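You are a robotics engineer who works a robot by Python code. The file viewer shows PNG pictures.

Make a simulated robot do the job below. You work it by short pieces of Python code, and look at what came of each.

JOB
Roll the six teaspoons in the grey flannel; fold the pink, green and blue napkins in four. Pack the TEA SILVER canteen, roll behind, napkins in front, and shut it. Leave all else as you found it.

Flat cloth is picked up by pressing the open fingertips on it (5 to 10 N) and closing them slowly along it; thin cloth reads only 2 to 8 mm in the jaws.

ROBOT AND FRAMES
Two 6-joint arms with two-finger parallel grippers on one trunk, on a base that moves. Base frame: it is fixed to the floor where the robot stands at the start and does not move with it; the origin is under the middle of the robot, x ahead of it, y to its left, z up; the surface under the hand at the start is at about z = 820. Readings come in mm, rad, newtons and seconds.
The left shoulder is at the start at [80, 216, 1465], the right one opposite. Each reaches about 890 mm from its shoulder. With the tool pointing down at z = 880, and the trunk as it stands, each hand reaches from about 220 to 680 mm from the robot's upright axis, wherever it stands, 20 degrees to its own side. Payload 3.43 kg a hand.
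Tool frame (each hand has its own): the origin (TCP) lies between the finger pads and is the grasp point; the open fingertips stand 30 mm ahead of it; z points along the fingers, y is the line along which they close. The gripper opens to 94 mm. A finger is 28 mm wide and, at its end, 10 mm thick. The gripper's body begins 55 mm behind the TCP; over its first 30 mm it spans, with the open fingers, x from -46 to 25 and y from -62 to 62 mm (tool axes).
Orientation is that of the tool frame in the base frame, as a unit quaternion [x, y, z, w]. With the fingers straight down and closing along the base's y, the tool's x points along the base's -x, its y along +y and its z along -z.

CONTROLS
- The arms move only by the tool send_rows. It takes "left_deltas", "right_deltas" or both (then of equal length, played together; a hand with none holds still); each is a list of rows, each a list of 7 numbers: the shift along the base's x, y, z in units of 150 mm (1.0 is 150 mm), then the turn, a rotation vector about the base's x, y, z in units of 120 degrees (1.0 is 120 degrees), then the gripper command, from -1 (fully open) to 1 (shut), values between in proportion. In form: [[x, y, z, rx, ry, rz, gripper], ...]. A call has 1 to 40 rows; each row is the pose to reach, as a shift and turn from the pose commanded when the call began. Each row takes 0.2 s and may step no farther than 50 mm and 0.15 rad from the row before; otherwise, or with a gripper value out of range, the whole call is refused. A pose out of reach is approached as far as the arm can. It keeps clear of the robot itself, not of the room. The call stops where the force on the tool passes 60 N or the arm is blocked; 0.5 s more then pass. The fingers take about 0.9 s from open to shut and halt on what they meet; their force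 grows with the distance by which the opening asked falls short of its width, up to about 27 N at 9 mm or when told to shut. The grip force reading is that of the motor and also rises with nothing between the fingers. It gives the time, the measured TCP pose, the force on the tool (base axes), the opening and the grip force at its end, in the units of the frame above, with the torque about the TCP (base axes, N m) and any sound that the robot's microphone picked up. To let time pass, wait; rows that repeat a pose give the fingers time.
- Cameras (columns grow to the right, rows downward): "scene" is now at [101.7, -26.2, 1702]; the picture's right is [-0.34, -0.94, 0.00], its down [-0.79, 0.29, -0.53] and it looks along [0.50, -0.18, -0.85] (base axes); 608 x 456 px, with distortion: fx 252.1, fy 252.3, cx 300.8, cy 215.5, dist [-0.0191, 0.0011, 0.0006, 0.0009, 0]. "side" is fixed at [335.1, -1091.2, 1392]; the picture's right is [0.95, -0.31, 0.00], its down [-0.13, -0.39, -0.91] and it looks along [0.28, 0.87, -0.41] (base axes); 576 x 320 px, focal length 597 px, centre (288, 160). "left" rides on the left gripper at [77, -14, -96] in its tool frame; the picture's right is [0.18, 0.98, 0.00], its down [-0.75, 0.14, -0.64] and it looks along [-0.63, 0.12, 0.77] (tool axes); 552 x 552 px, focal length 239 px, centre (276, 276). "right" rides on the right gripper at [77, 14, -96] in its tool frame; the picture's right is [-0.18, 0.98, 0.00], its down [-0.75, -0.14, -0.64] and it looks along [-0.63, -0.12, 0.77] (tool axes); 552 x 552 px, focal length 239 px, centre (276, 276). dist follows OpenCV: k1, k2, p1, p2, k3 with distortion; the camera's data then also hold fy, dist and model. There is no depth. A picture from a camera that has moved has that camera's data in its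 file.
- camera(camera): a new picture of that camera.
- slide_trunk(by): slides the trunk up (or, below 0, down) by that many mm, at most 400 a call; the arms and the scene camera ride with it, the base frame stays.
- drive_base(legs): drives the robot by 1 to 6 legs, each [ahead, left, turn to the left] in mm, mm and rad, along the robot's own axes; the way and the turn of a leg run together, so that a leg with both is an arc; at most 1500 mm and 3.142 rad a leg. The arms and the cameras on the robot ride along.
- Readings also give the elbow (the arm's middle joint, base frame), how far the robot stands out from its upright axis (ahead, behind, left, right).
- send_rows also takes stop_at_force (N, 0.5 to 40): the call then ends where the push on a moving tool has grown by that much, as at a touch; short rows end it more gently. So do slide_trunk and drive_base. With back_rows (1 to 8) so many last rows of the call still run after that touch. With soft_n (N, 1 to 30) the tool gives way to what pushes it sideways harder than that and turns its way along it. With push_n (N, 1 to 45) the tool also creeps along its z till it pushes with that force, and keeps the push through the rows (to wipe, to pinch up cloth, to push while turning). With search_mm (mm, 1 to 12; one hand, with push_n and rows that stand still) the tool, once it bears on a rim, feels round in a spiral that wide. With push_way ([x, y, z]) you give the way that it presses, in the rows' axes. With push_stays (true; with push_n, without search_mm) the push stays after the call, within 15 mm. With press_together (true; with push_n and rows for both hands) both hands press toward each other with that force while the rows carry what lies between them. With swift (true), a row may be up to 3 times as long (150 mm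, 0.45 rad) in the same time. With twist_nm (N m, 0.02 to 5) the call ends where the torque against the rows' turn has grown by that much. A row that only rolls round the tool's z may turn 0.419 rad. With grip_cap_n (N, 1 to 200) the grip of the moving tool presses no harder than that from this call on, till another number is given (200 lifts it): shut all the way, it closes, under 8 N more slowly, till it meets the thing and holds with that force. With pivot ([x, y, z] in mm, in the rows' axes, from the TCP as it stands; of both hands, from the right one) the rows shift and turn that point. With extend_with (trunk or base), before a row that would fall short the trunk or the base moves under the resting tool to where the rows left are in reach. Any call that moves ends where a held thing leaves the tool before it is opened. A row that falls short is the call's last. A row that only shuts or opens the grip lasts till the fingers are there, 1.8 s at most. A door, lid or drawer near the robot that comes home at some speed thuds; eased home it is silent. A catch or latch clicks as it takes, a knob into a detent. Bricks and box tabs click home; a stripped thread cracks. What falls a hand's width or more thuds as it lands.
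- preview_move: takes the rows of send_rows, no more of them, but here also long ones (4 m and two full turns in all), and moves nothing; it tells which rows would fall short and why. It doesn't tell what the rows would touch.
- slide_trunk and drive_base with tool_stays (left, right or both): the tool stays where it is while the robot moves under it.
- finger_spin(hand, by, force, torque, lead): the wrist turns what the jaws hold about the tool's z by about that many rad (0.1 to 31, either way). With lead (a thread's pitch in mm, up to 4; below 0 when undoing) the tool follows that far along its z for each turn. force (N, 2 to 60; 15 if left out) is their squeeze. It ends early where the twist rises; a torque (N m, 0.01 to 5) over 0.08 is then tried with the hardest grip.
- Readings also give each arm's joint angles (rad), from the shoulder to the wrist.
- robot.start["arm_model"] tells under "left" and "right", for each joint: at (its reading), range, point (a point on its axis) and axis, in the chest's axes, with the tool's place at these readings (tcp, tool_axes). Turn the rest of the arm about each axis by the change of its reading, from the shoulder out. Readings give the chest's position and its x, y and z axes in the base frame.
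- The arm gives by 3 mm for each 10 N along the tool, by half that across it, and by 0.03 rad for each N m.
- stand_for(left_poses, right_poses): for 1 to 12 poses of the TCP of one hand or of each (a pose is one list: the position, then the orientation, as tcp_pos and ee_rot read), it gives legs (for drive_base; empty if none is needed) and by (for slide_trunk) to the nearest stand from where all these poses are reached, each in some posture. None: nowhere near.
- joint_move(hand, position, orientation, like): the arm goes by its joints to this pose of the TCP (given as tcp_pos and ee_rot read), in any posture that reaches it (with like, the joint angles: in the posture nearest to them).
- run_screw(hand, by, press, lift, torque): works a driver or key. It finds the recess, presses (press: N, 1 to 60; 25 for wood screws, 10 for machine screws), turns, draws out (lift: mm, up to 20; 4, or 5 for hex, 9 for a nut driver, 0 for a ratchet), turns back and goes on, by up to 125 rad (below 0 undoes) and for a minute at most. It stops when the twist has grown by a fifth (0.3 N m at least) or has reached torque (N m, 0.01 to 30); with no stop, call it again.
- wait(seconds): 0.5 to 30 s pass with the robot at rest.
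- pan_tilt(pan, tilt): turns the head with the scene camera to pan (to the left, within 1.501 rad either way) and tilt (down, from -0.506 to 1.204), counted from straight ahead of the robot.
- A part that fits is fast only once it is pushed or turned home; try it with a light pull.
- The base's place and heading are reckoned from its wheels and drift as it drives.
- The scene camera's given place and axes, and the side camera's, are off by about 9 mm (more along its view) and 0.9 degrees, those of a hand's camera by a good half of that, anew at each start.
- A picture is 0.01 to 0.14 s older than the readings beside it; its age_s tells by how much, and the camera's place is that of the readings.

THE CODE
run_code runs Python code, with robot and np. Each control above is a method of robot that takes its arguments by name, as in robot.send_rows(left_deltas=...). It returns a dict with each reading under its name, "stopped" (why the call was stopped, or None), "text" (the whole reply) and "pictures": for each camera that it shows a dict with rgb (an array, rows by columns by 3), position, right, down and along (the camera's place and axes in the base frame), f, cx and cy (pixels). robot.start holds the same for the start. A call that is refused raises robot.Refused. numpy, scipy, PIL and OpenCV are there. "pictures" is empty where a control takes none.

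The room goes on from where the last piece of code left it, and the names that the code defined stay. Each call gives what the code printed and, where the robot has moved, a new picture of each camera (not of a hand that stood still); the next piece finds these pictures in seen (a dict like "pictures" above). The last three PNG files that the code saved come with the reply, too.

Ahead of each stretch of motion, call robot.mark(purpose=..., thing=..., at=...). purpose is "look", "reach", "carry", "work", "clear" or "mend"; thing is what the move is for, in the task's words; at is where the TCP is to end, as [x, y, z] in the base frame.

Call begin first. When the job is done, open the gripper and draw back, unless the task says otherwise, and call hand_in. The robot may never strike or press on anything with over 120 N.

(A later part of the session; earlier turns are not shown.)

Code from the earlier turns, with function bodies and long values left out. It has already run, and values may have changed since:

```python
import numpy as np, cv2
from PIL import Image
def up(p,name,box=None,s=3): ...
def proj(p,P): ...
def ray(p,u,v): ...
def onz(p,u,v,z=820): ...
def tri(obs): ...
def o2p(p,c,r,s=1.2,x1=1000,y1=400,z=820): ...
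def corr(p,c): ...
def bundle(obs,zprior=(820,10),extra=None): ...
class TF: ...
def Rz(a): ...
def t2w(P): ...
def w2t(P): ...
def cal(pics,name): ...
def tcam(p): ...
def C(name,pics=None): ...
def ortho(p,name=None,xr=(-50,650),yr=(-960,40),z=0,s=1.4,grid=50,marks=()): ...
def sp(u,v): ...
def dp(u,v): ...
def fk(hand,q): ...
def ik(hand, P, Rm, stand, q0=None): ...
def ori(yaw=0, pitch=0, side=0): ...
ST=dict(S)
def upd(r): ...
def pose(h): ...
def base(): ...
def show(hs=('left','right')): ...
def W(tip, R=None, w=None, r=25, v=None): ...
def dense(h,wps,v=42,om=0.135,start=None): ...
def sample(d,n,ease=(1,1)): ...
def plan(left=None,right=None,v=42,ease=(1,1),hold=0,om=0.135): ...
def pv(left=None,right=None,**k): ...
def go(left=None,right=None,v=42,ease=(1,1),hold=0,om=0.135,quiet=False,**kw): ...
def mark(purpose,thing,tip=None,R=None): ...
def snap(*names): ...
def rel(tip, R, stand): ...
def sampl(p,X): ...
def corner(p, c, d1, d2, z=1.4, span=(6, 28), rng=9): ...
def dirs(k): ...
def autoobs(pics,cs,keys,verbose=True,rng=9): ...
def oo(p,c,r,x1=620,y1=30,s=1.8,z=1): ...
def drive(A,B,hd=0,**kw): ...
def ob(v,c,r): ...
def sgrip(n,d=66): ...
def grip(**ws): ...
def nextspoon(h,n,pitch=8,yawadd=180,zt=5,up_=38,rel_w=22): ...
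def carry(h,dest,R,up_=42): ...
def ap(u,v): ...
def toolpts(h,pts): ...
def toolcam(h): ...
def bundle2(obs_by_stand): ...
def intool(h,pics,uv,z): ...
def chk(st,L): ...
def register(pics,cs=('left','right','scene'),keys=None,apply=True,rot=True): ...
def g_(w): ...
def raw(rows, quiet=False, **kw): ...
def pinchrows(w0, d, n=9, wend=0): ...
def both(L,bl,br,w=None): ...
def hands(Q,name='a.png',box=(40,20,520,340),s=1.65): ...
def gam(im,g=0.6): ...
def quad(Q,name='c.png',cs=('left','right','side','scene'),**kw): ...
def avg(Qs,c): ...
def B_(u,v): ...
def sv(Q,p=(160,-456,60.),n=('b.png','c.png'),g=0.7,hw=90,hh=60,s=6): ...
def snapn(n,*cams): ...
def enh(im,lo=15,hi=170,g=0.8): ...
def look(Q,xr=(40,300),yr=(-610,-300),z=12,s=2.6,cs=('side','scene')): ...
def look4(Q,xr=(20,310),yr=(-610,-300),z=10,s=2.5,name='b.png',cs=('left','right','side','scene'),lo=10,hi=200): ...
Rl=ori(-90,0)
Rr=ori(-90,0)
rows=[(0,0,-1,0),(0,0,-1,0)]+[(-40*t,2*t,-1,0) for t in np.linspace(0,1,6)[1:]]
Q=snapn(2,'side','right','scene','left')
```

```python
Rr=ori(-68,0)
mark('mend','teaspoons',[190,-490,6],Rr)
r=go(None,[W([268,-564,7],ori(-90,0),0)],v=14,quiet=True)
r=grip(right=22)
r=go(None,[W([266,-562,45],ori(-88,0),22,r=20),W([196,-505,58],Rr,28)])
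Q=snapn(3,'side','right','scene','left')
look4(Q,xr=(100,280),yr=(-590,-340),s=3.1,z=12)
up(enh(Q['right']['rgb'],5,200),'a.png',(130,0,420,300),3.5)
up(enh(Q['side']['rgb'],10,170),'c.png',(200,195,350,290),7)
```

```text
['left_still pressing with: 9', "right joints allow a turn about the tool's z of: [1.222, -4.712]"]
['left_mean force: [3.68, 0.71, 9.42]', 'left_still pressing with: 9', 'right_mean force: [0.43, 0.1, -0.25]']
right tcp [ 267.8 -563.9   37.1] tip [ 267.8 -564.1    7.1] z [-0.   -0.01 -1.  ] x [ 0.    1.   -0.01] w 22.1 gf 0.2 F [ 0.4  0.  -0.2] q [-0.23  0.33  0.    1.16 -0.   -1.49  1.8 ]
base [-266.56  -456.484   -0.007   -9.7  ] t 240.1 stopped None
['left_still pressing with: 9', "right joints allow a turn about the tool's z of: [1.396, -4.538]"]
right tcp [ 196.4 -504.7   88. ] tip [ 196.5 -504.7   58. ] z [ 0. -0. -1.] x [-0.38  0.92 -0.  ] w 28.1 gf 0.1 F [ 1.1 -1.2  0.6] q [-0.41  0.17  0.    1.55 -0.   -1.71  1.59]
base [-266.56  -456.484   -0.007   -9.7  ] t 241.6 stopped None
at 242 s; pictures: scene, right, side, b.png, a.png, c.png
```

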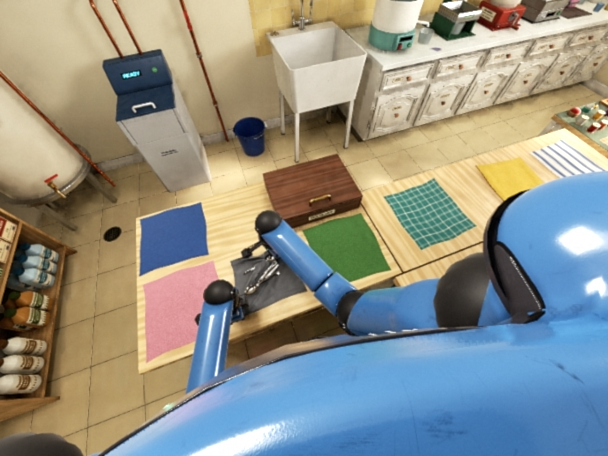

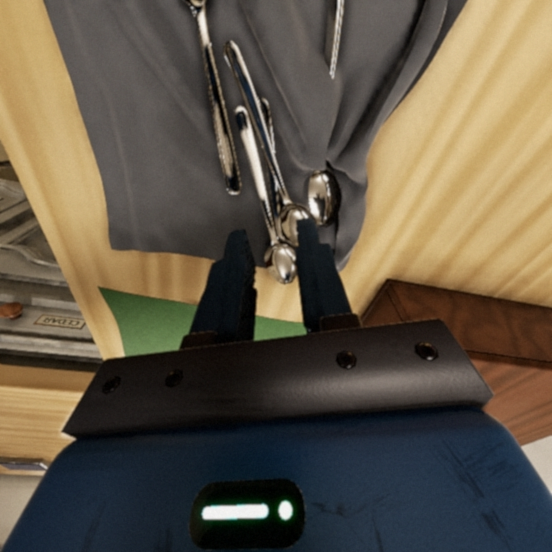

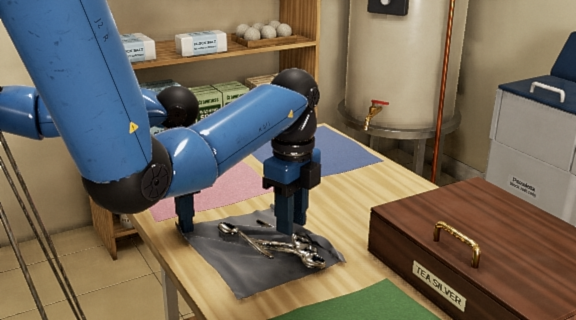

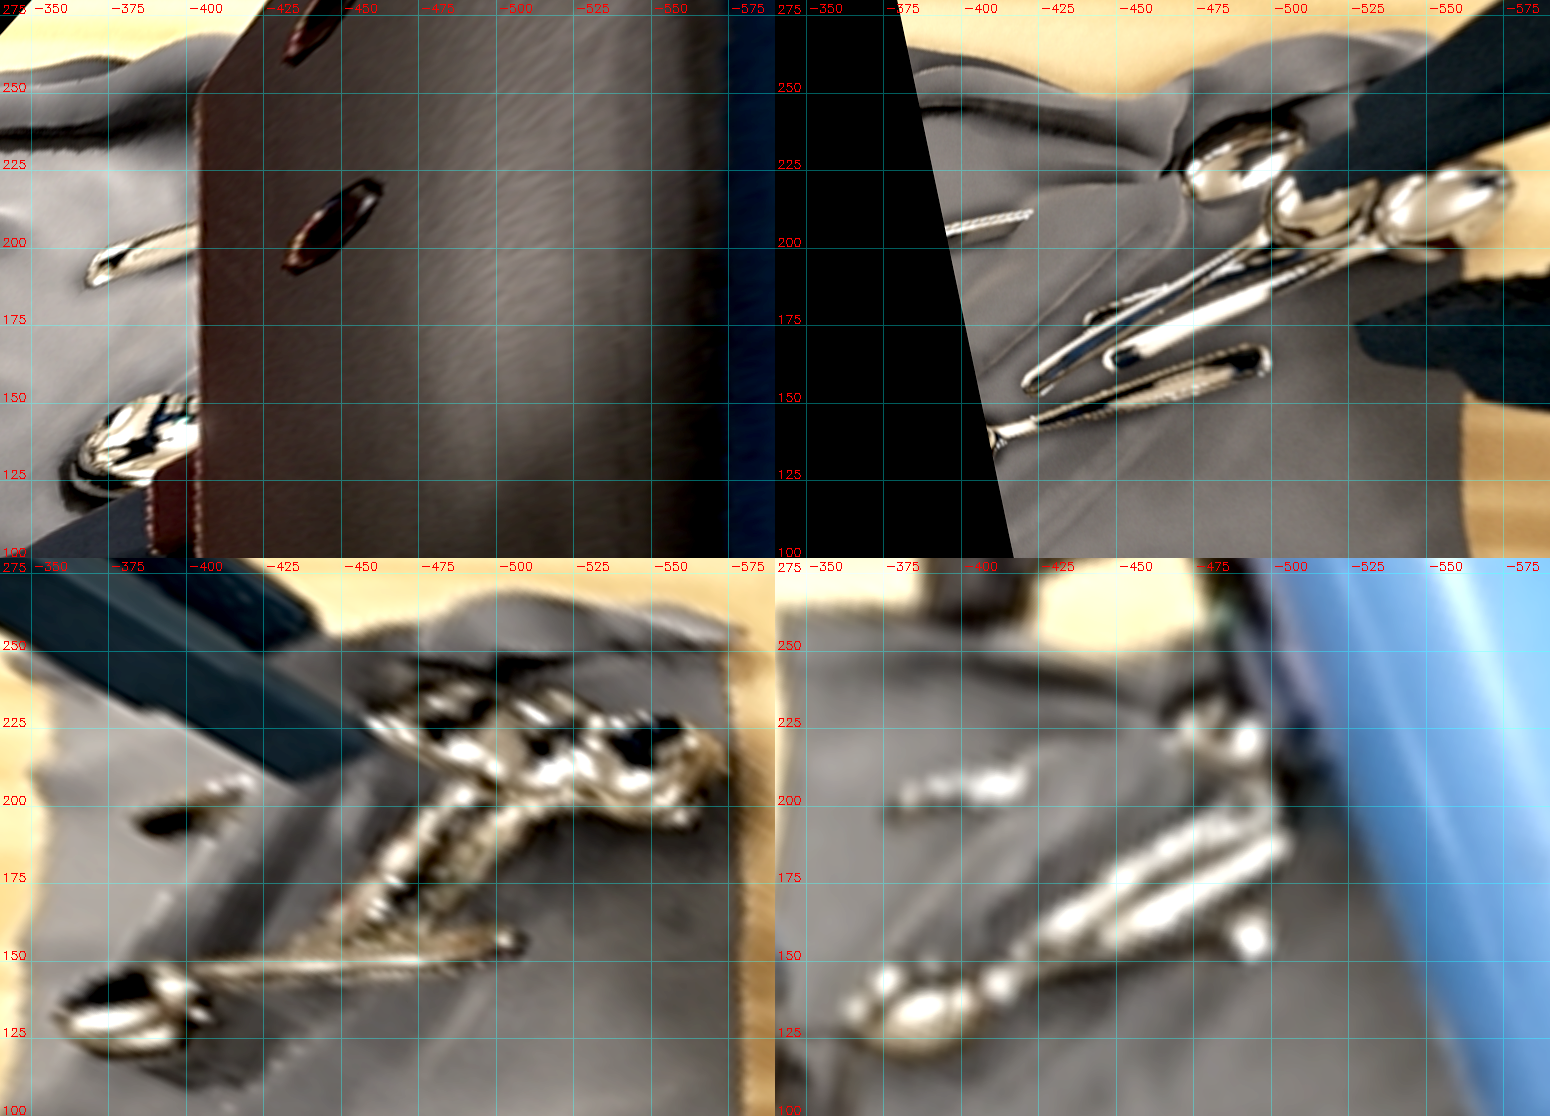

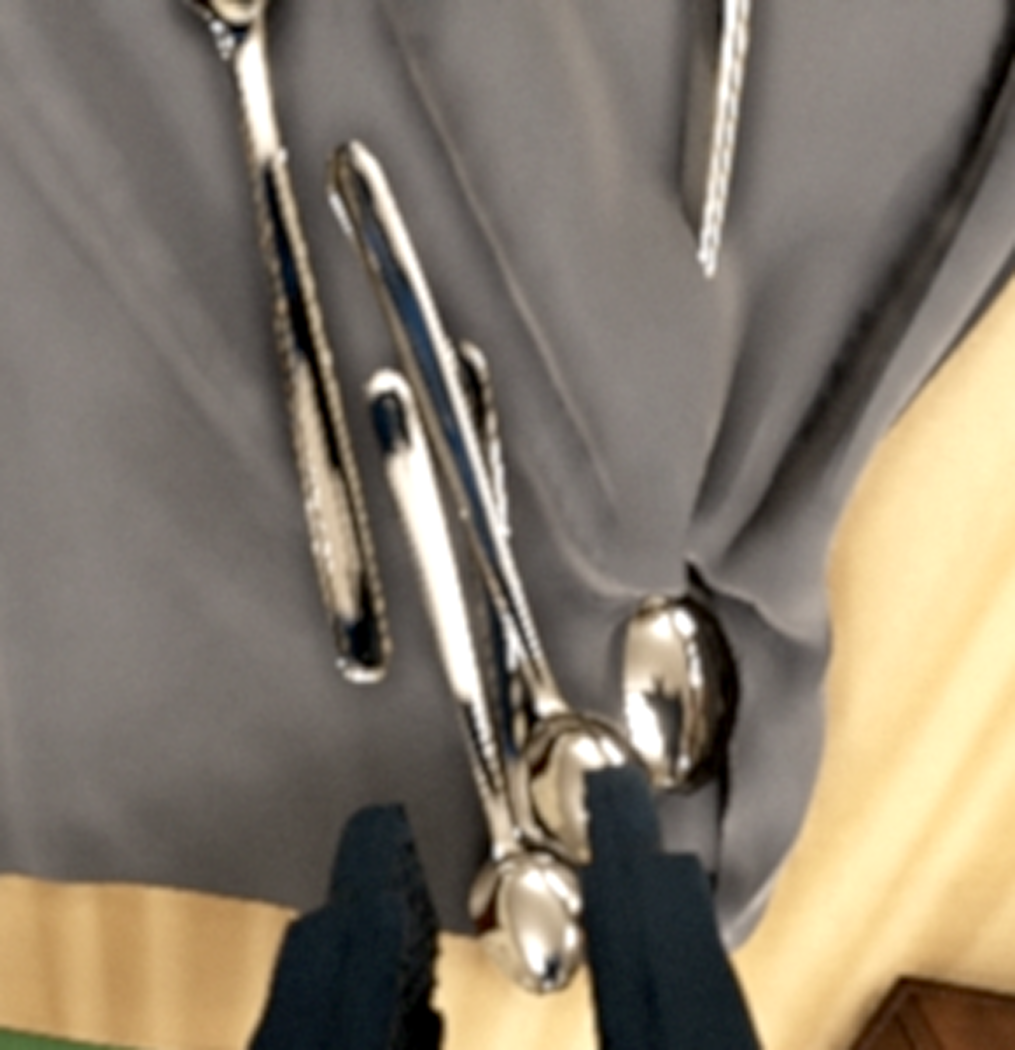

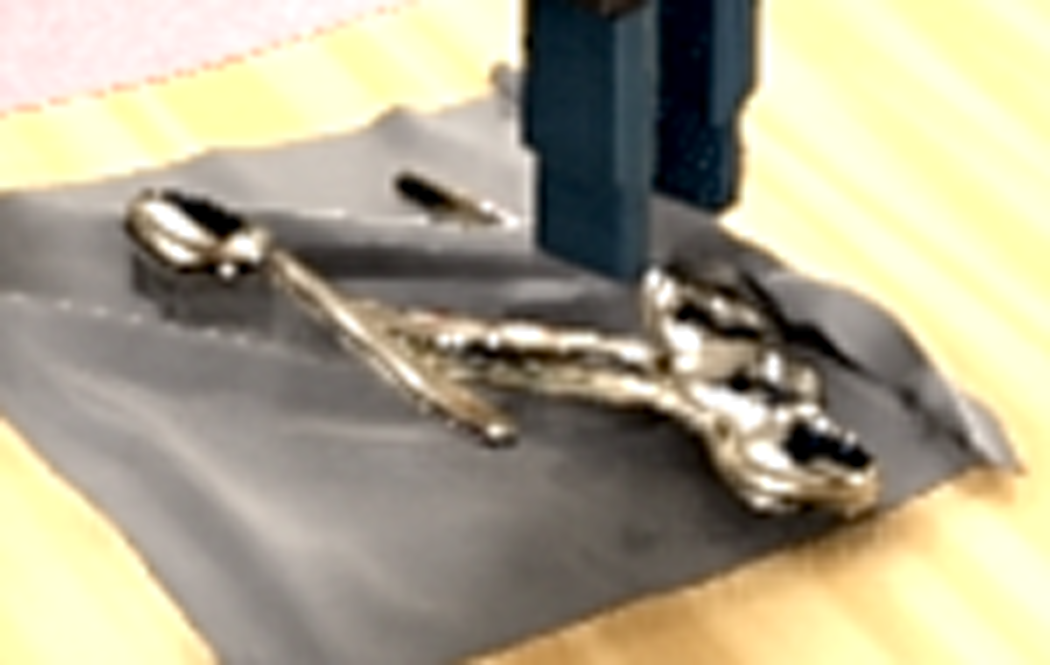

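```python
cr=C('right',Q);cd=C('side',Q)
s_=np.array([0.44,-0.9]);n_=np.array([0.9,0.44])
c=np.array([186,-482])+11*s_+2.0*n_;print(c)
Rr=ori(-64,0)
r=go(None,[W([c[0],c[1],28],Rr,26,r=10)],quiet=True)
r=go(None,[W([c[0],c[1],6],Rr,26)],stop_at_force=5)
Q=snapn(2,'side','right')
up(enh(Q['right']['rgb'],5,200),'a.png',(150,60,400,320),4)
up(enh(Q['side']['rgb'],10,170),'c.png',(200,195,350,290),7)
```

```text
[ 192.64 -491.02]
['left_still pressing with: 9', "right joints allow a turn about the tool's z of: [1.396, -4.538]"]
STOPPED stopped in row 1 (right hand): the force on the tool changed by as much as was asked; the commanded pose now lies on the row's line, as far along as the tool got
['left_still pressing with: 9', "right joints allow a turn about the tool's z of: [1.396, -4.538]", "stopped in row 1 (right hand): the force on the tool changed by as much as was asked; the commanded pose now lies on the row's line, as far along as the tool got"]
right tcp [ 193.3 -490.7   44.2] tip [ 193.3 -490.8   14.2] z [-0. -0. -1.] x [-0.44  0.9  -0.  ] w 25.2 gf 0.0 F [ 0.9  0.6 -0.2] q [-0.44  0.18  0.    1.39  0.   -1.57  1.56]
base [-266.56  -456.484   -0.007   -9.7  ] t 243.9 stopped stopped in row 1 (right hand): the force on the tool changed by as much as was asked; the commanded pose now lies on the row's line, as far along as the tool got
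at 244 s; pictures: scene, right, side, a.png, c.png
```

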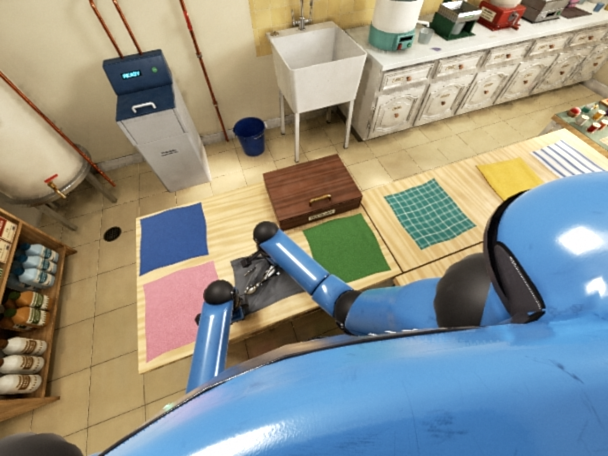

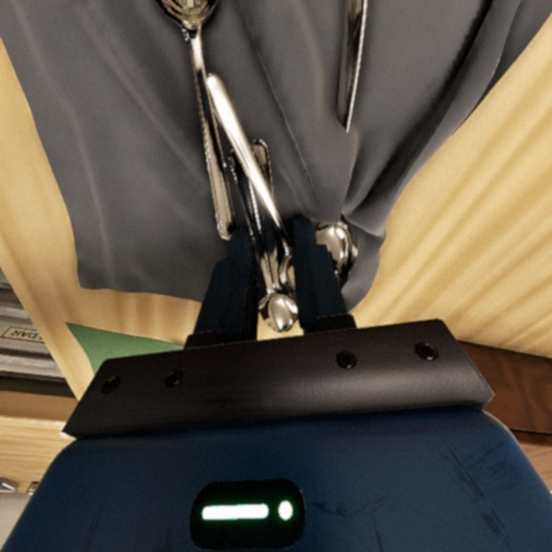

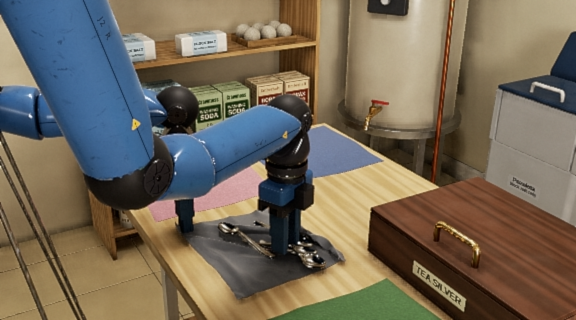

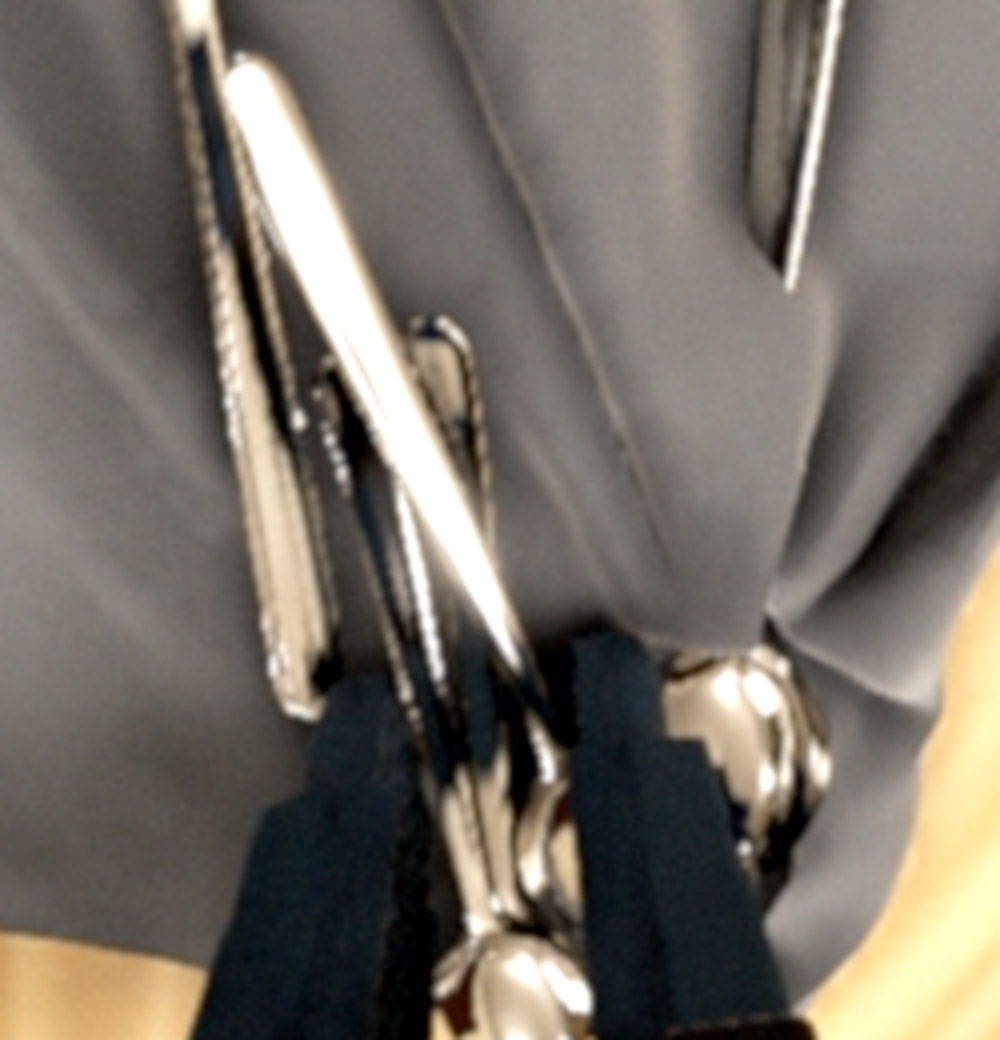

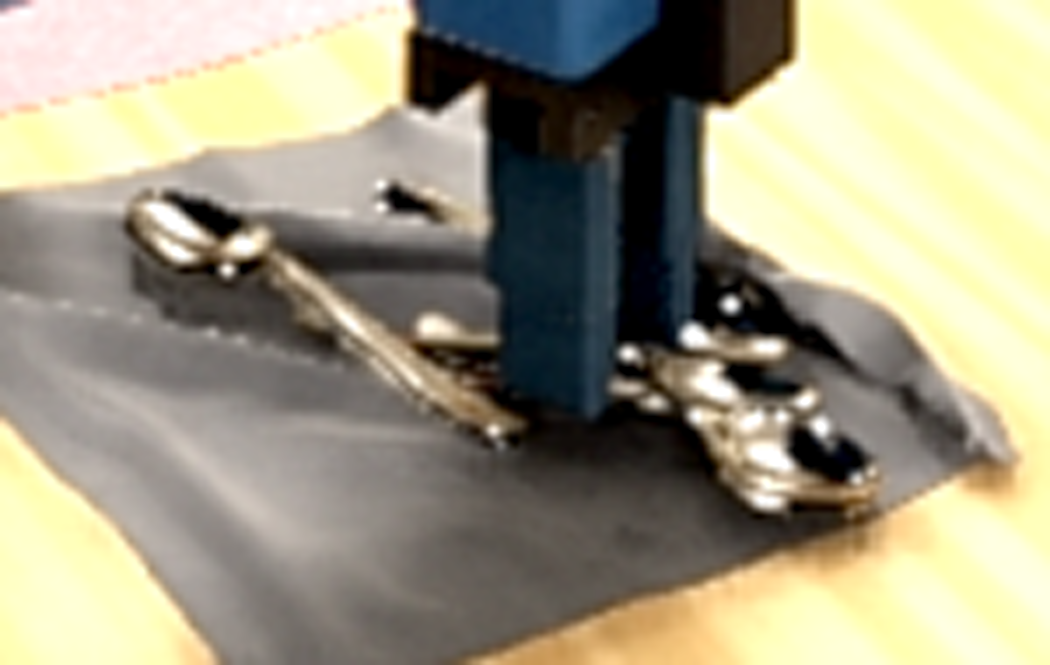

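```python
def foot(h,w=None,dc=(0,0)):
    p,R=pose(h);tip=p+30*R[:,2];w=ST[h+'_width'] if w is None else w
    out=[]
    for sg in(-1,1):
        out.append([tip[:2]+np.array(dc)+R[:2,0]*a+R[:2,1]*sg*(w/2+b) for a,b in((-14,0),(14,0),(14,10),(-14,10))])
    return out
def draw(im,polys,xr,yr,s,col=(255,0,255)):
    for P in polys:
        pts=np.array([[(yr[1]-p[1])*s,(xr[1]-p[0])*s] for p in P]).astype(np.int32)
        cv2.polylines(im,[pts],True,col,1)
    return im
xr=(130,260);yr=(-570,-400);s=5
ims=[draw(enh(ortho(C('right',Q),None,xr,yr,z,s,25),5,200).copy(),foot('right'),xr,yr,s) for z in(6,14)]
Image.fromarray(np.hstack(ims)).save('a.png')
```

```text
at 244 s; pictures: a.png
```

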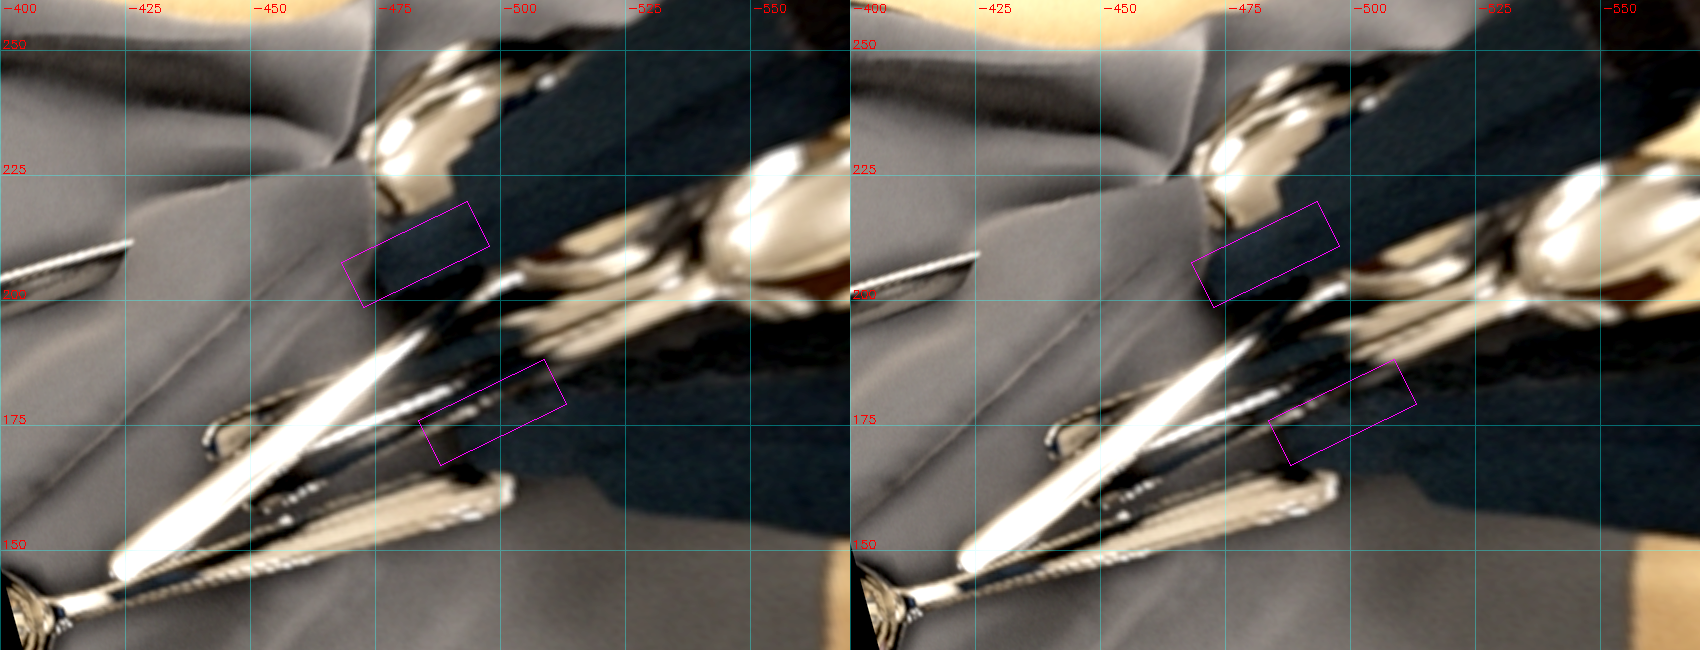

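```python
c=np.array([193.3,-490.8])-6*s_-2.0*n_;print(c)
r=go(None,[W([c[0],c[1],14],Rr,25,r=3),W([c[0],c[1],6],Rr,25)],v=8,stop_at_force=6)
Q=snapn(2,'side','right')
up(enh(Q['right']['rgb'],5,200),'a.png',(150,60,400,320),4)
up(enh(Q['side']['rgb'],10,170),'c.png',(200,195,350,290),7)
```

```text
[ 188.86 -486.28]
['left_still pressing with: 9', "right joints allow a turn about the tool's z of: [1.396, -4.538]"]
right tcp [ 189.1 -486.2   37.2] tip [ 189.1 -486.2    7.2] z [ 0.  0. -1.] x [-0.44  0.9   0.  ] w 25.2 gf 0.6 F [-0.   1.8 -1. ] q [-0.45  0.18  0.    1.37  0.   -1.55  1.57]
base [-266.56  -456.484   -0.007   -9.7  ] t 245.6 stopped None
at 246 s; pictures: scene, right, side, a.png, c.png
```

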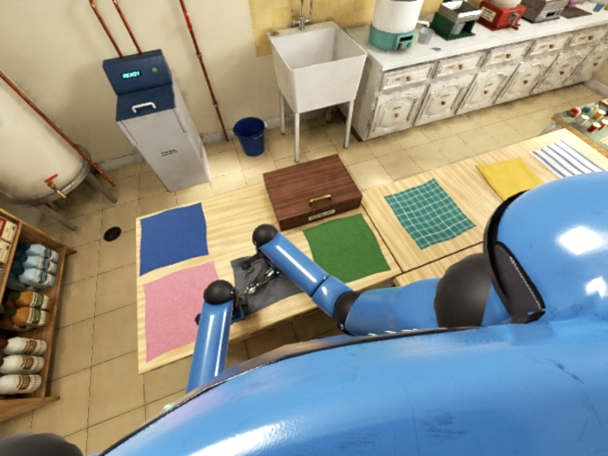

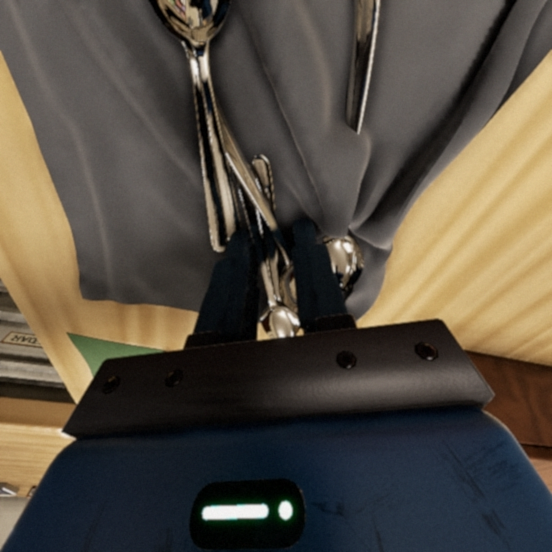

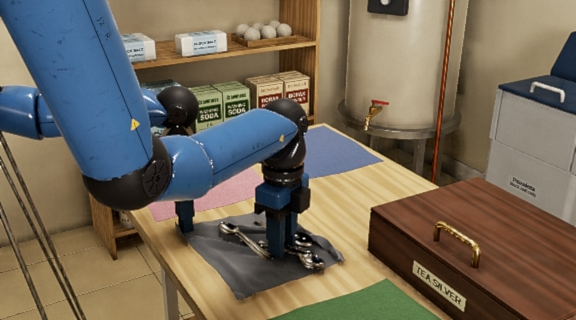

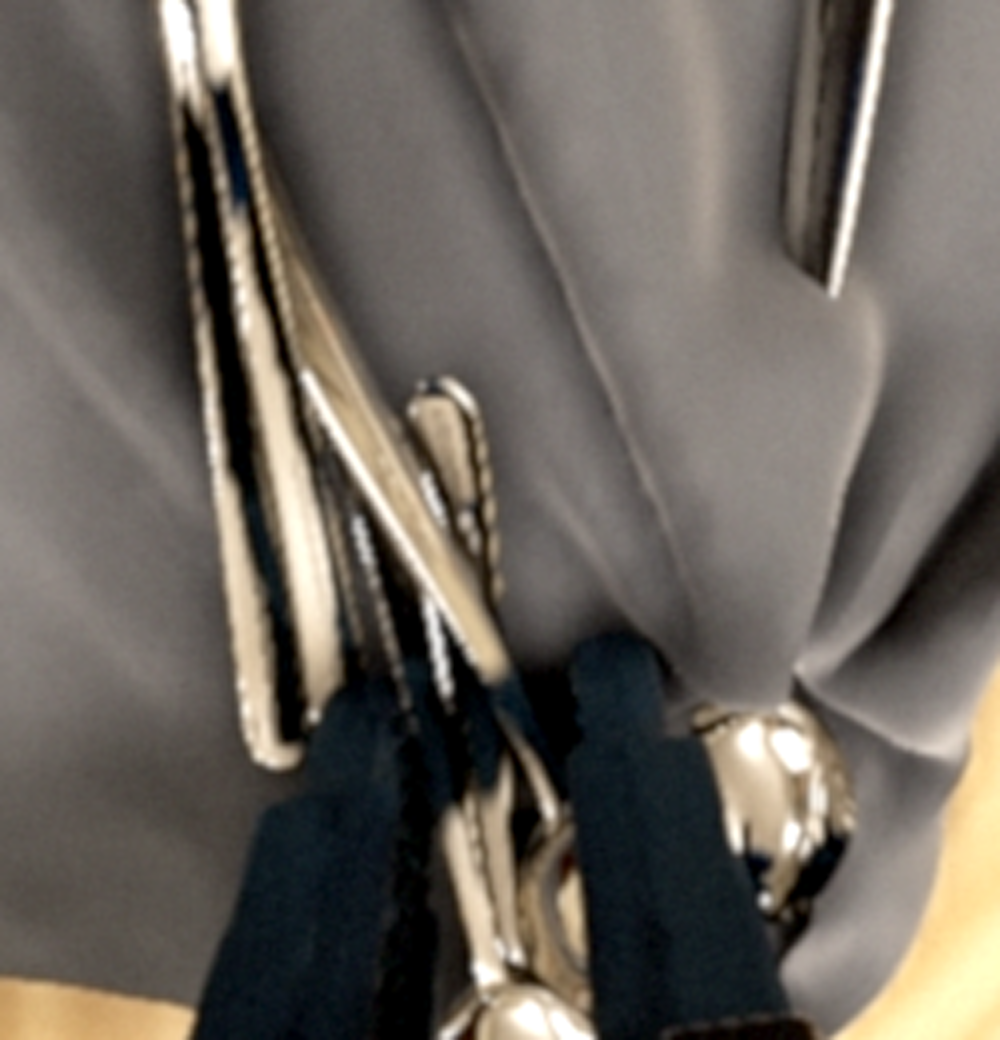

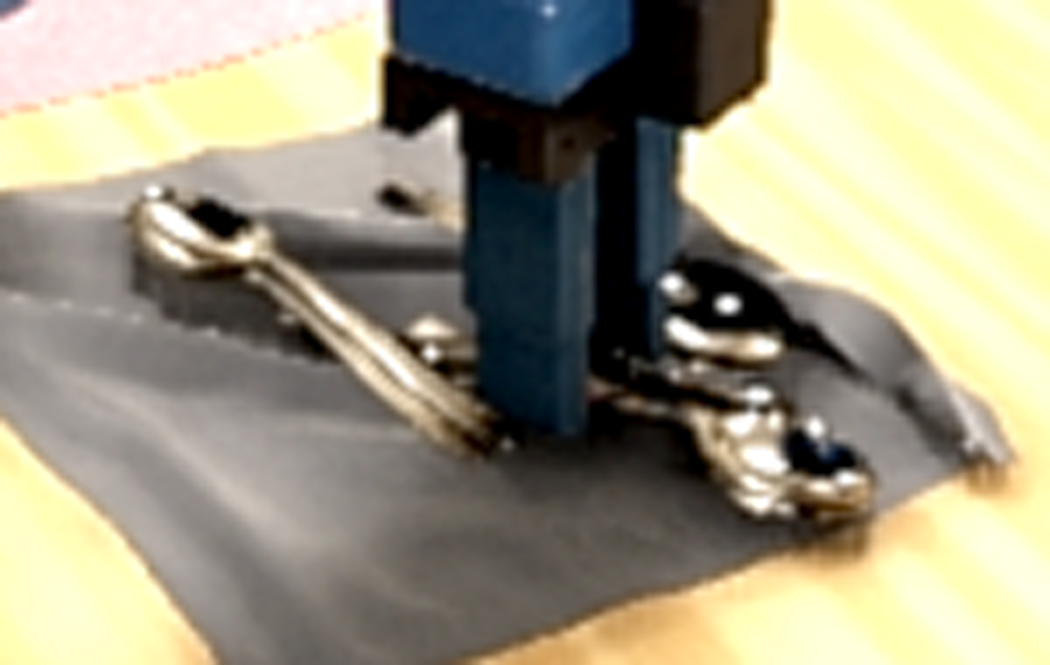

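```python
r=raw({'right':[(0,0,-1,25),(0,0,-1,0)]},grip_cap_n=18)
Q=snapn(2,'side','right')
up(enh(Q['right']['rgb'],5,200),'a.png',(150,20,400,340),3.3)
up(enh(Q['side']['rgb'],10,170),'c.png',(200,195,350,290),7)
```

```text
['left_still pressing with: 9']
right tcp [ 189.2 -485.9   38.8] tip [ 189.4 -485.9    8.8] z [ 0.01  0.   -1.  ] x [-0.44  0.9  -0.  ] w 4.9 gf 26.2 F [1.8 0.3 7. ] q [-0.46  0.18  0.    1.38 -0.   -1.55  1.57]
base [-266.56  -456.484   -0.007   -9.6  ] t 247.6 stopped None
at 249 s; pictures: scene, right, side, a.png, c.png
```

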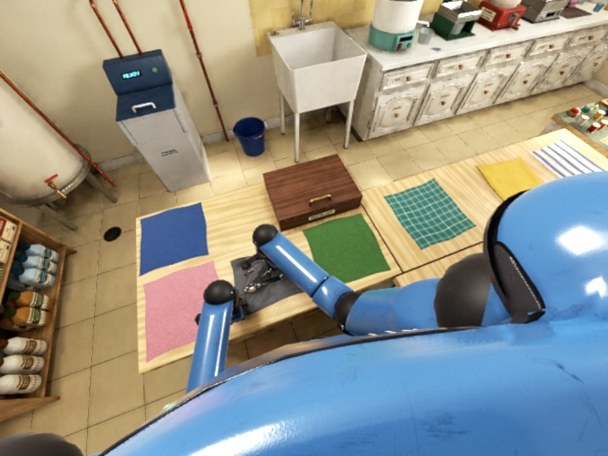

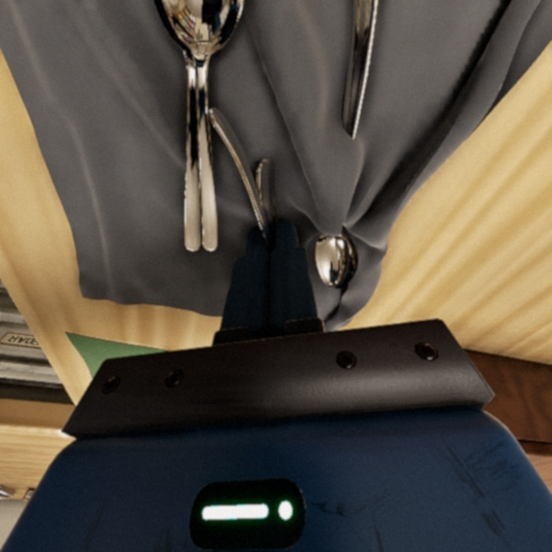

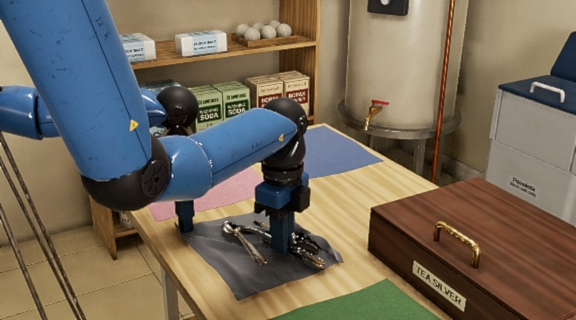

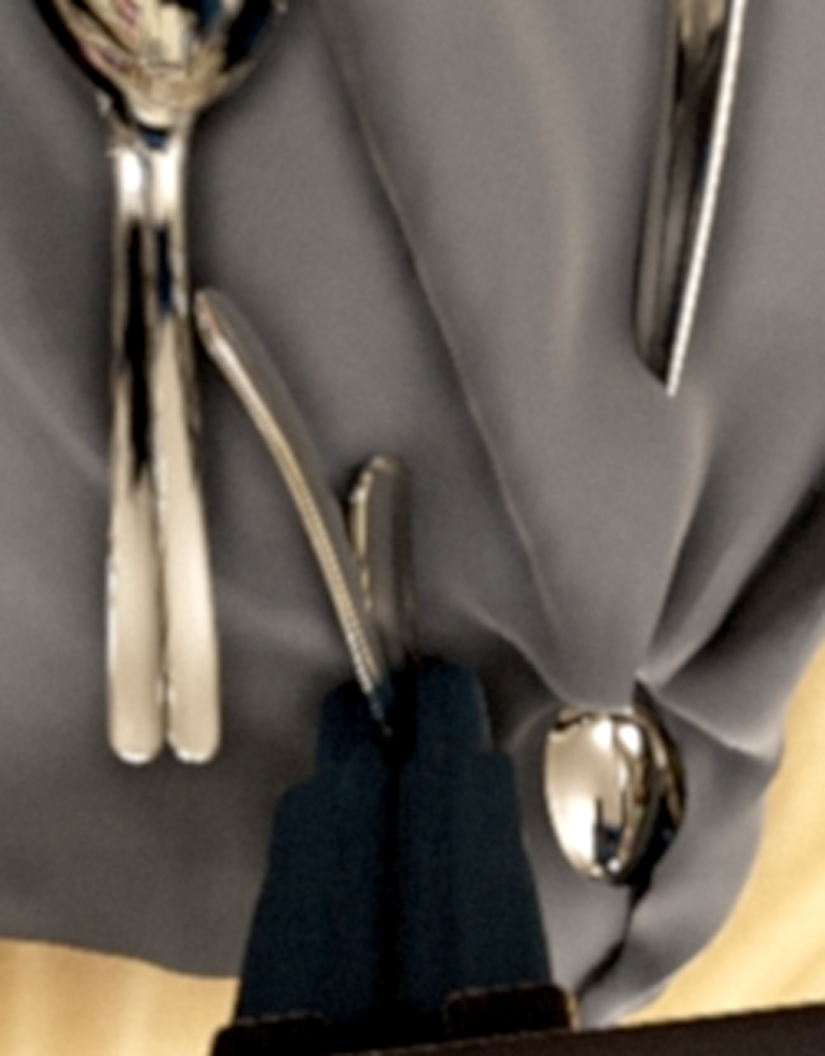

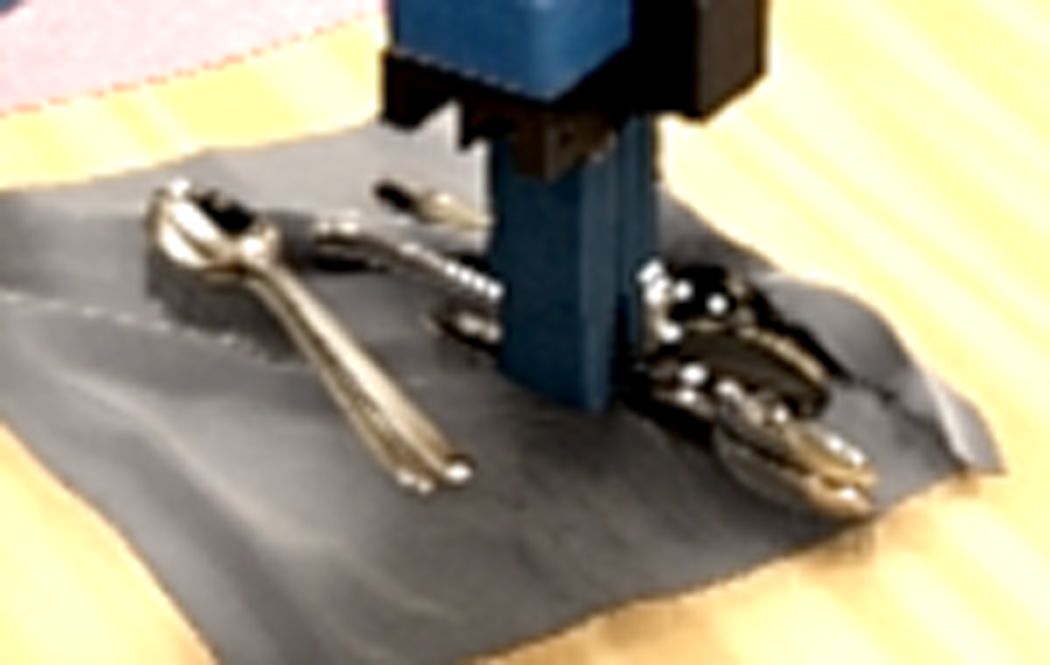

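```python
mark('mend','teaspoons',[162,-440,10],ori(-90,0))
r=go(None,[W([189,-485,34],Rr,0,r=14,v=14),W([166,-446,34],ori(-90,0),0)],v=20)
Q=snapn(2,'side','right','scene','left')
look4(Q,xr=(90,270),yr=(-590,-330),s=3.0,z=12)
up(enh(Q['right']['rgb'],5,200),'a.png',(130,20,420,340),3.3)
up(enh(Q['side']['rgb'],10,170),'c.png',(200,195,350,290),7)
```

```text
['left_still pressing with: 9', "right joints allow a turn about the tool's z of: [0.873, -5.061]"]
right tcp [ 165.4 -447.    60.6] tip [ 165.2 -446.7   30.6] z [-0.01  0.01 -1.  ] x [0.   1.   0.01] w 3.6 gf 15.3 F [ 1.6 -0.7 -0.6] q [-0.56  0.17  0.    1.46  0.01 -1.63  2.13]
base [-266.56  -456.484   -0.007   -9.7  ] t 251.4 stopped None
at 254 s; pictures: scene, right, side, b.png, a.png, c.png
```

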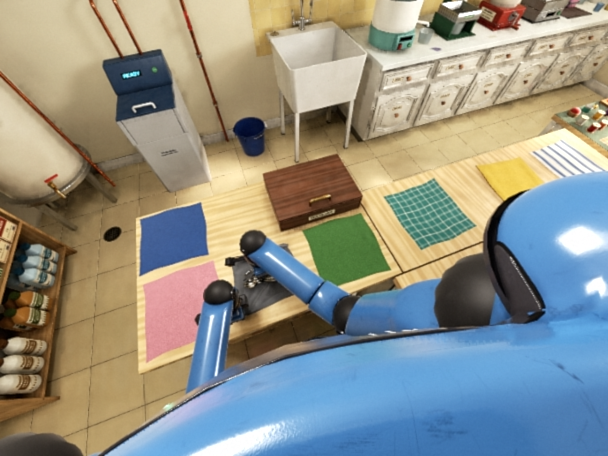

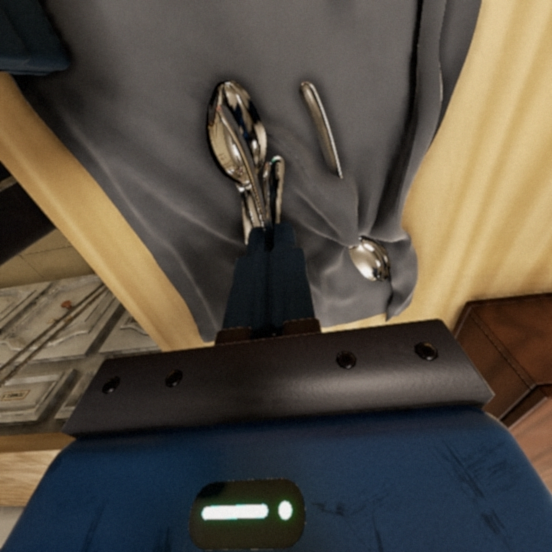

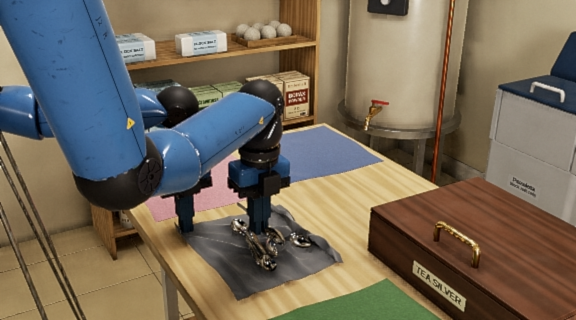

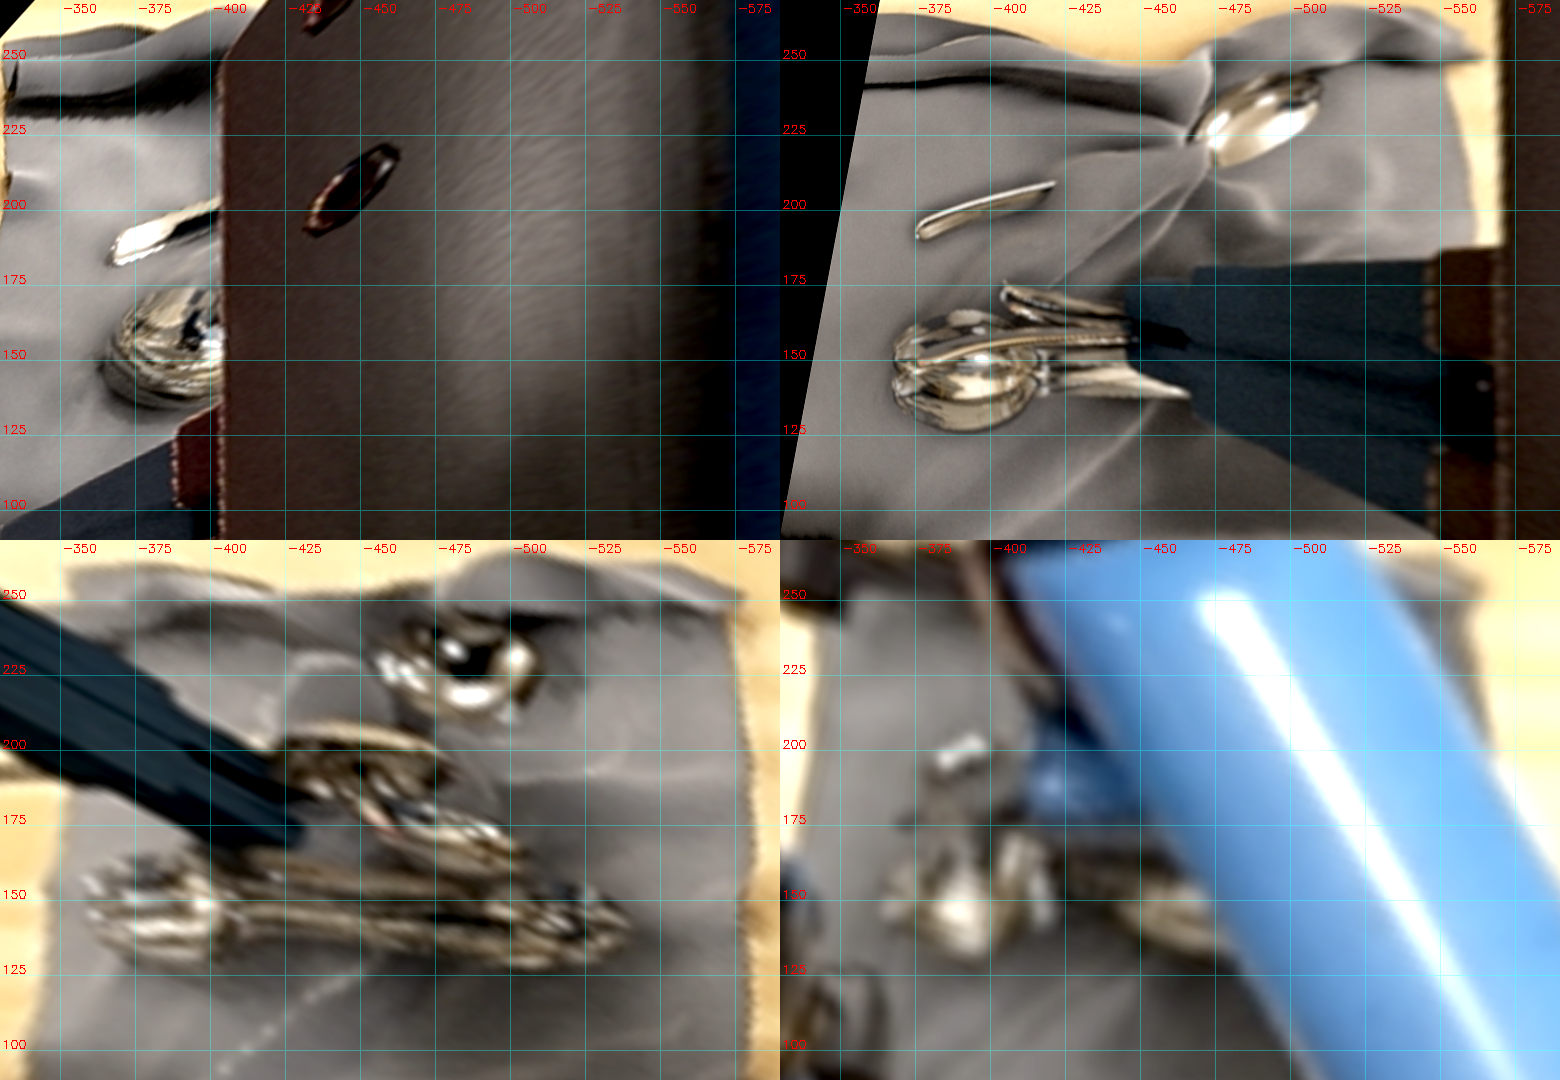

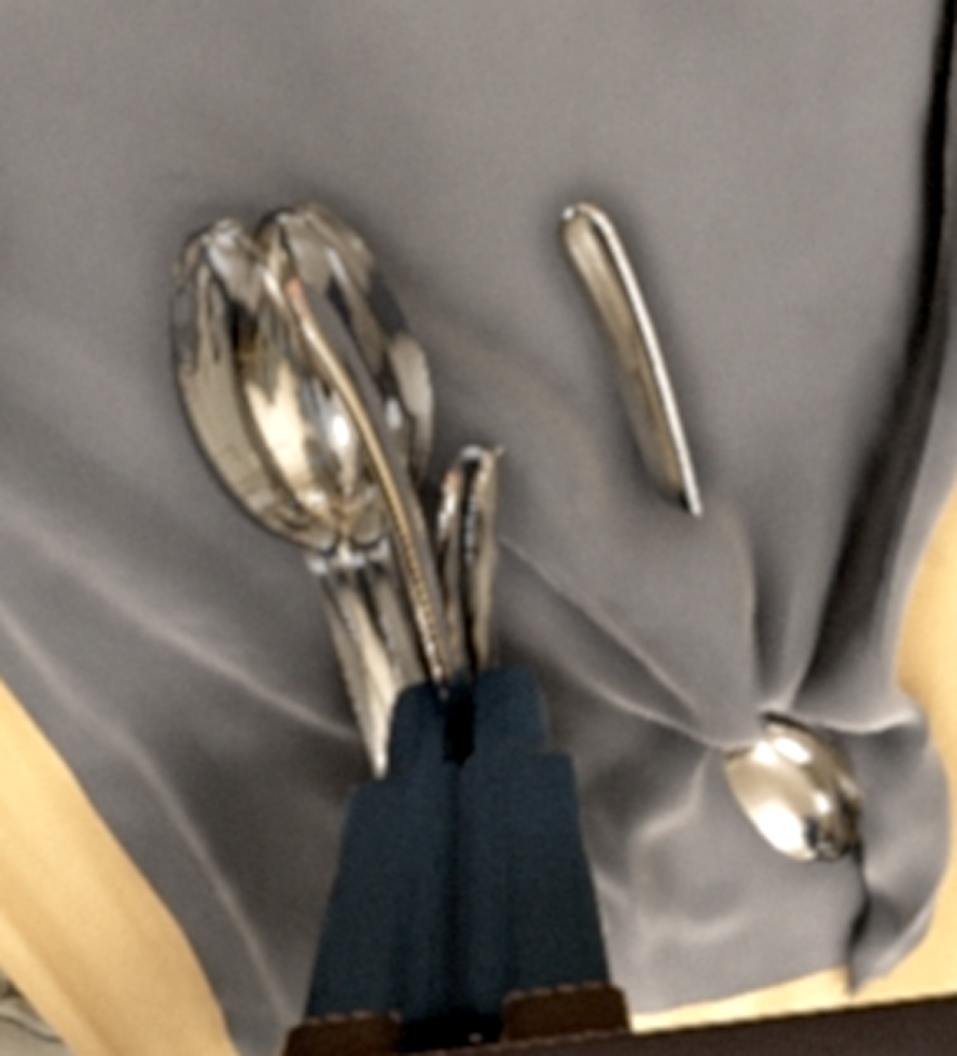

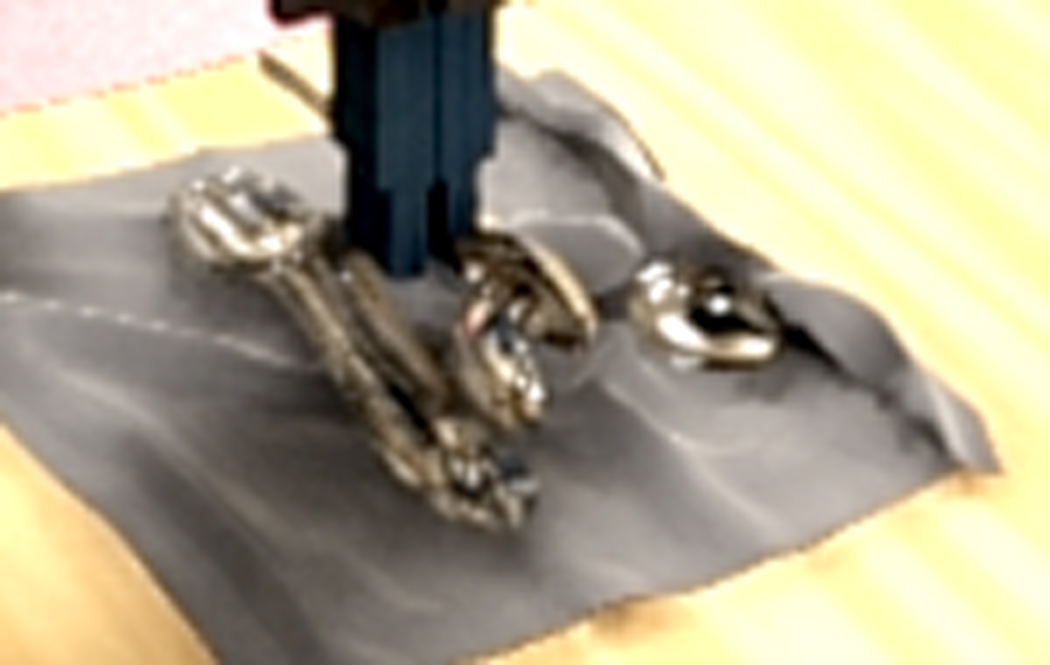

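```python
r=go(None,[W([166,-449,15],ori(-90,0),0)],v=8,stop_at_force=5)
r=grip(right=14)
Rr=ori(-72,0)
mark('mend','teaspoon',[228,-488,5],Rr)
r=go(None,[W([167,-450,45],ori(-90,0),14,r=18,v=22),W([228,-500,58],Rr,42)],grip_cap_n=200)
Q=snapn(3,'side','right','scene','left')
look4(Q,xr=(100,280),yr=(-590,-330),s=3.0,z=10)
up(enh(Q['right']['rgb'],5,200),'a.png',(80,0,400,300),3.3)
up(enh(Q['side']['rgb'],10,170),'c.png',(200,195,350,290),7)
```

```text
['left_still pressing with: 9', "right joints allow a turn about the tool's z of: [0.873, -5.061]"]
right tcp [ 165.7 -448.8   45.5] tip [ 165.8 -449.    15.5] z [ 0.01 -0.01 -1.  ] x [-0.    1.   -0.01] w 3.4 gf 14.9 F [-0.4  0.7 -0.6] q [-0.56  0.17  0.    1.41 -0.01 -1.58  2.13]
base [-266.56  -456.484   -0.007   -9.6  ] t 257.9 stopped None
['left_mean force: [3.1, 0.04, 9.63]', 'left_still pressing with: 9', 'right_mean force: [-0.46, 0.8, -0.75]']
right tcp [ 165.3 -448.8   45.3] tip [ 165.5 -448.9   15.3] z [ 0.01 -0.   -1.  ] x [-0.  1. -0.] w 14.3 gf 0.1 F [-0.2  1.  -1. ] q [-0.56  0.17  0.    1.41 -0.01 -1.58  2.13]
base [-266.56  -456.484   -0.007   -9.7  ] t 258.6 stopped None
['left_still pressing with: 9', "right joints allow a turn about the tool's z of: [1.222, -4.538]"]
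right tcp [ 228.5 -500.4   88.3] tip [ 228.4 -500.4   58.3] z [-0. -0. -1.] x [-0.31  0.95 -0.  ] w 42.4 gf 0.2 F [ 0.4 -0.4 -0.3] q [-0.39  0.26  0.    1.42 -0.   -1.69  1.65]
base [-266.56  -456.484   -0.007   -9.7  ] t 260.4 stopped None
at 260 s; pictures: scene, right, side, b.png, a.png, c.png
```

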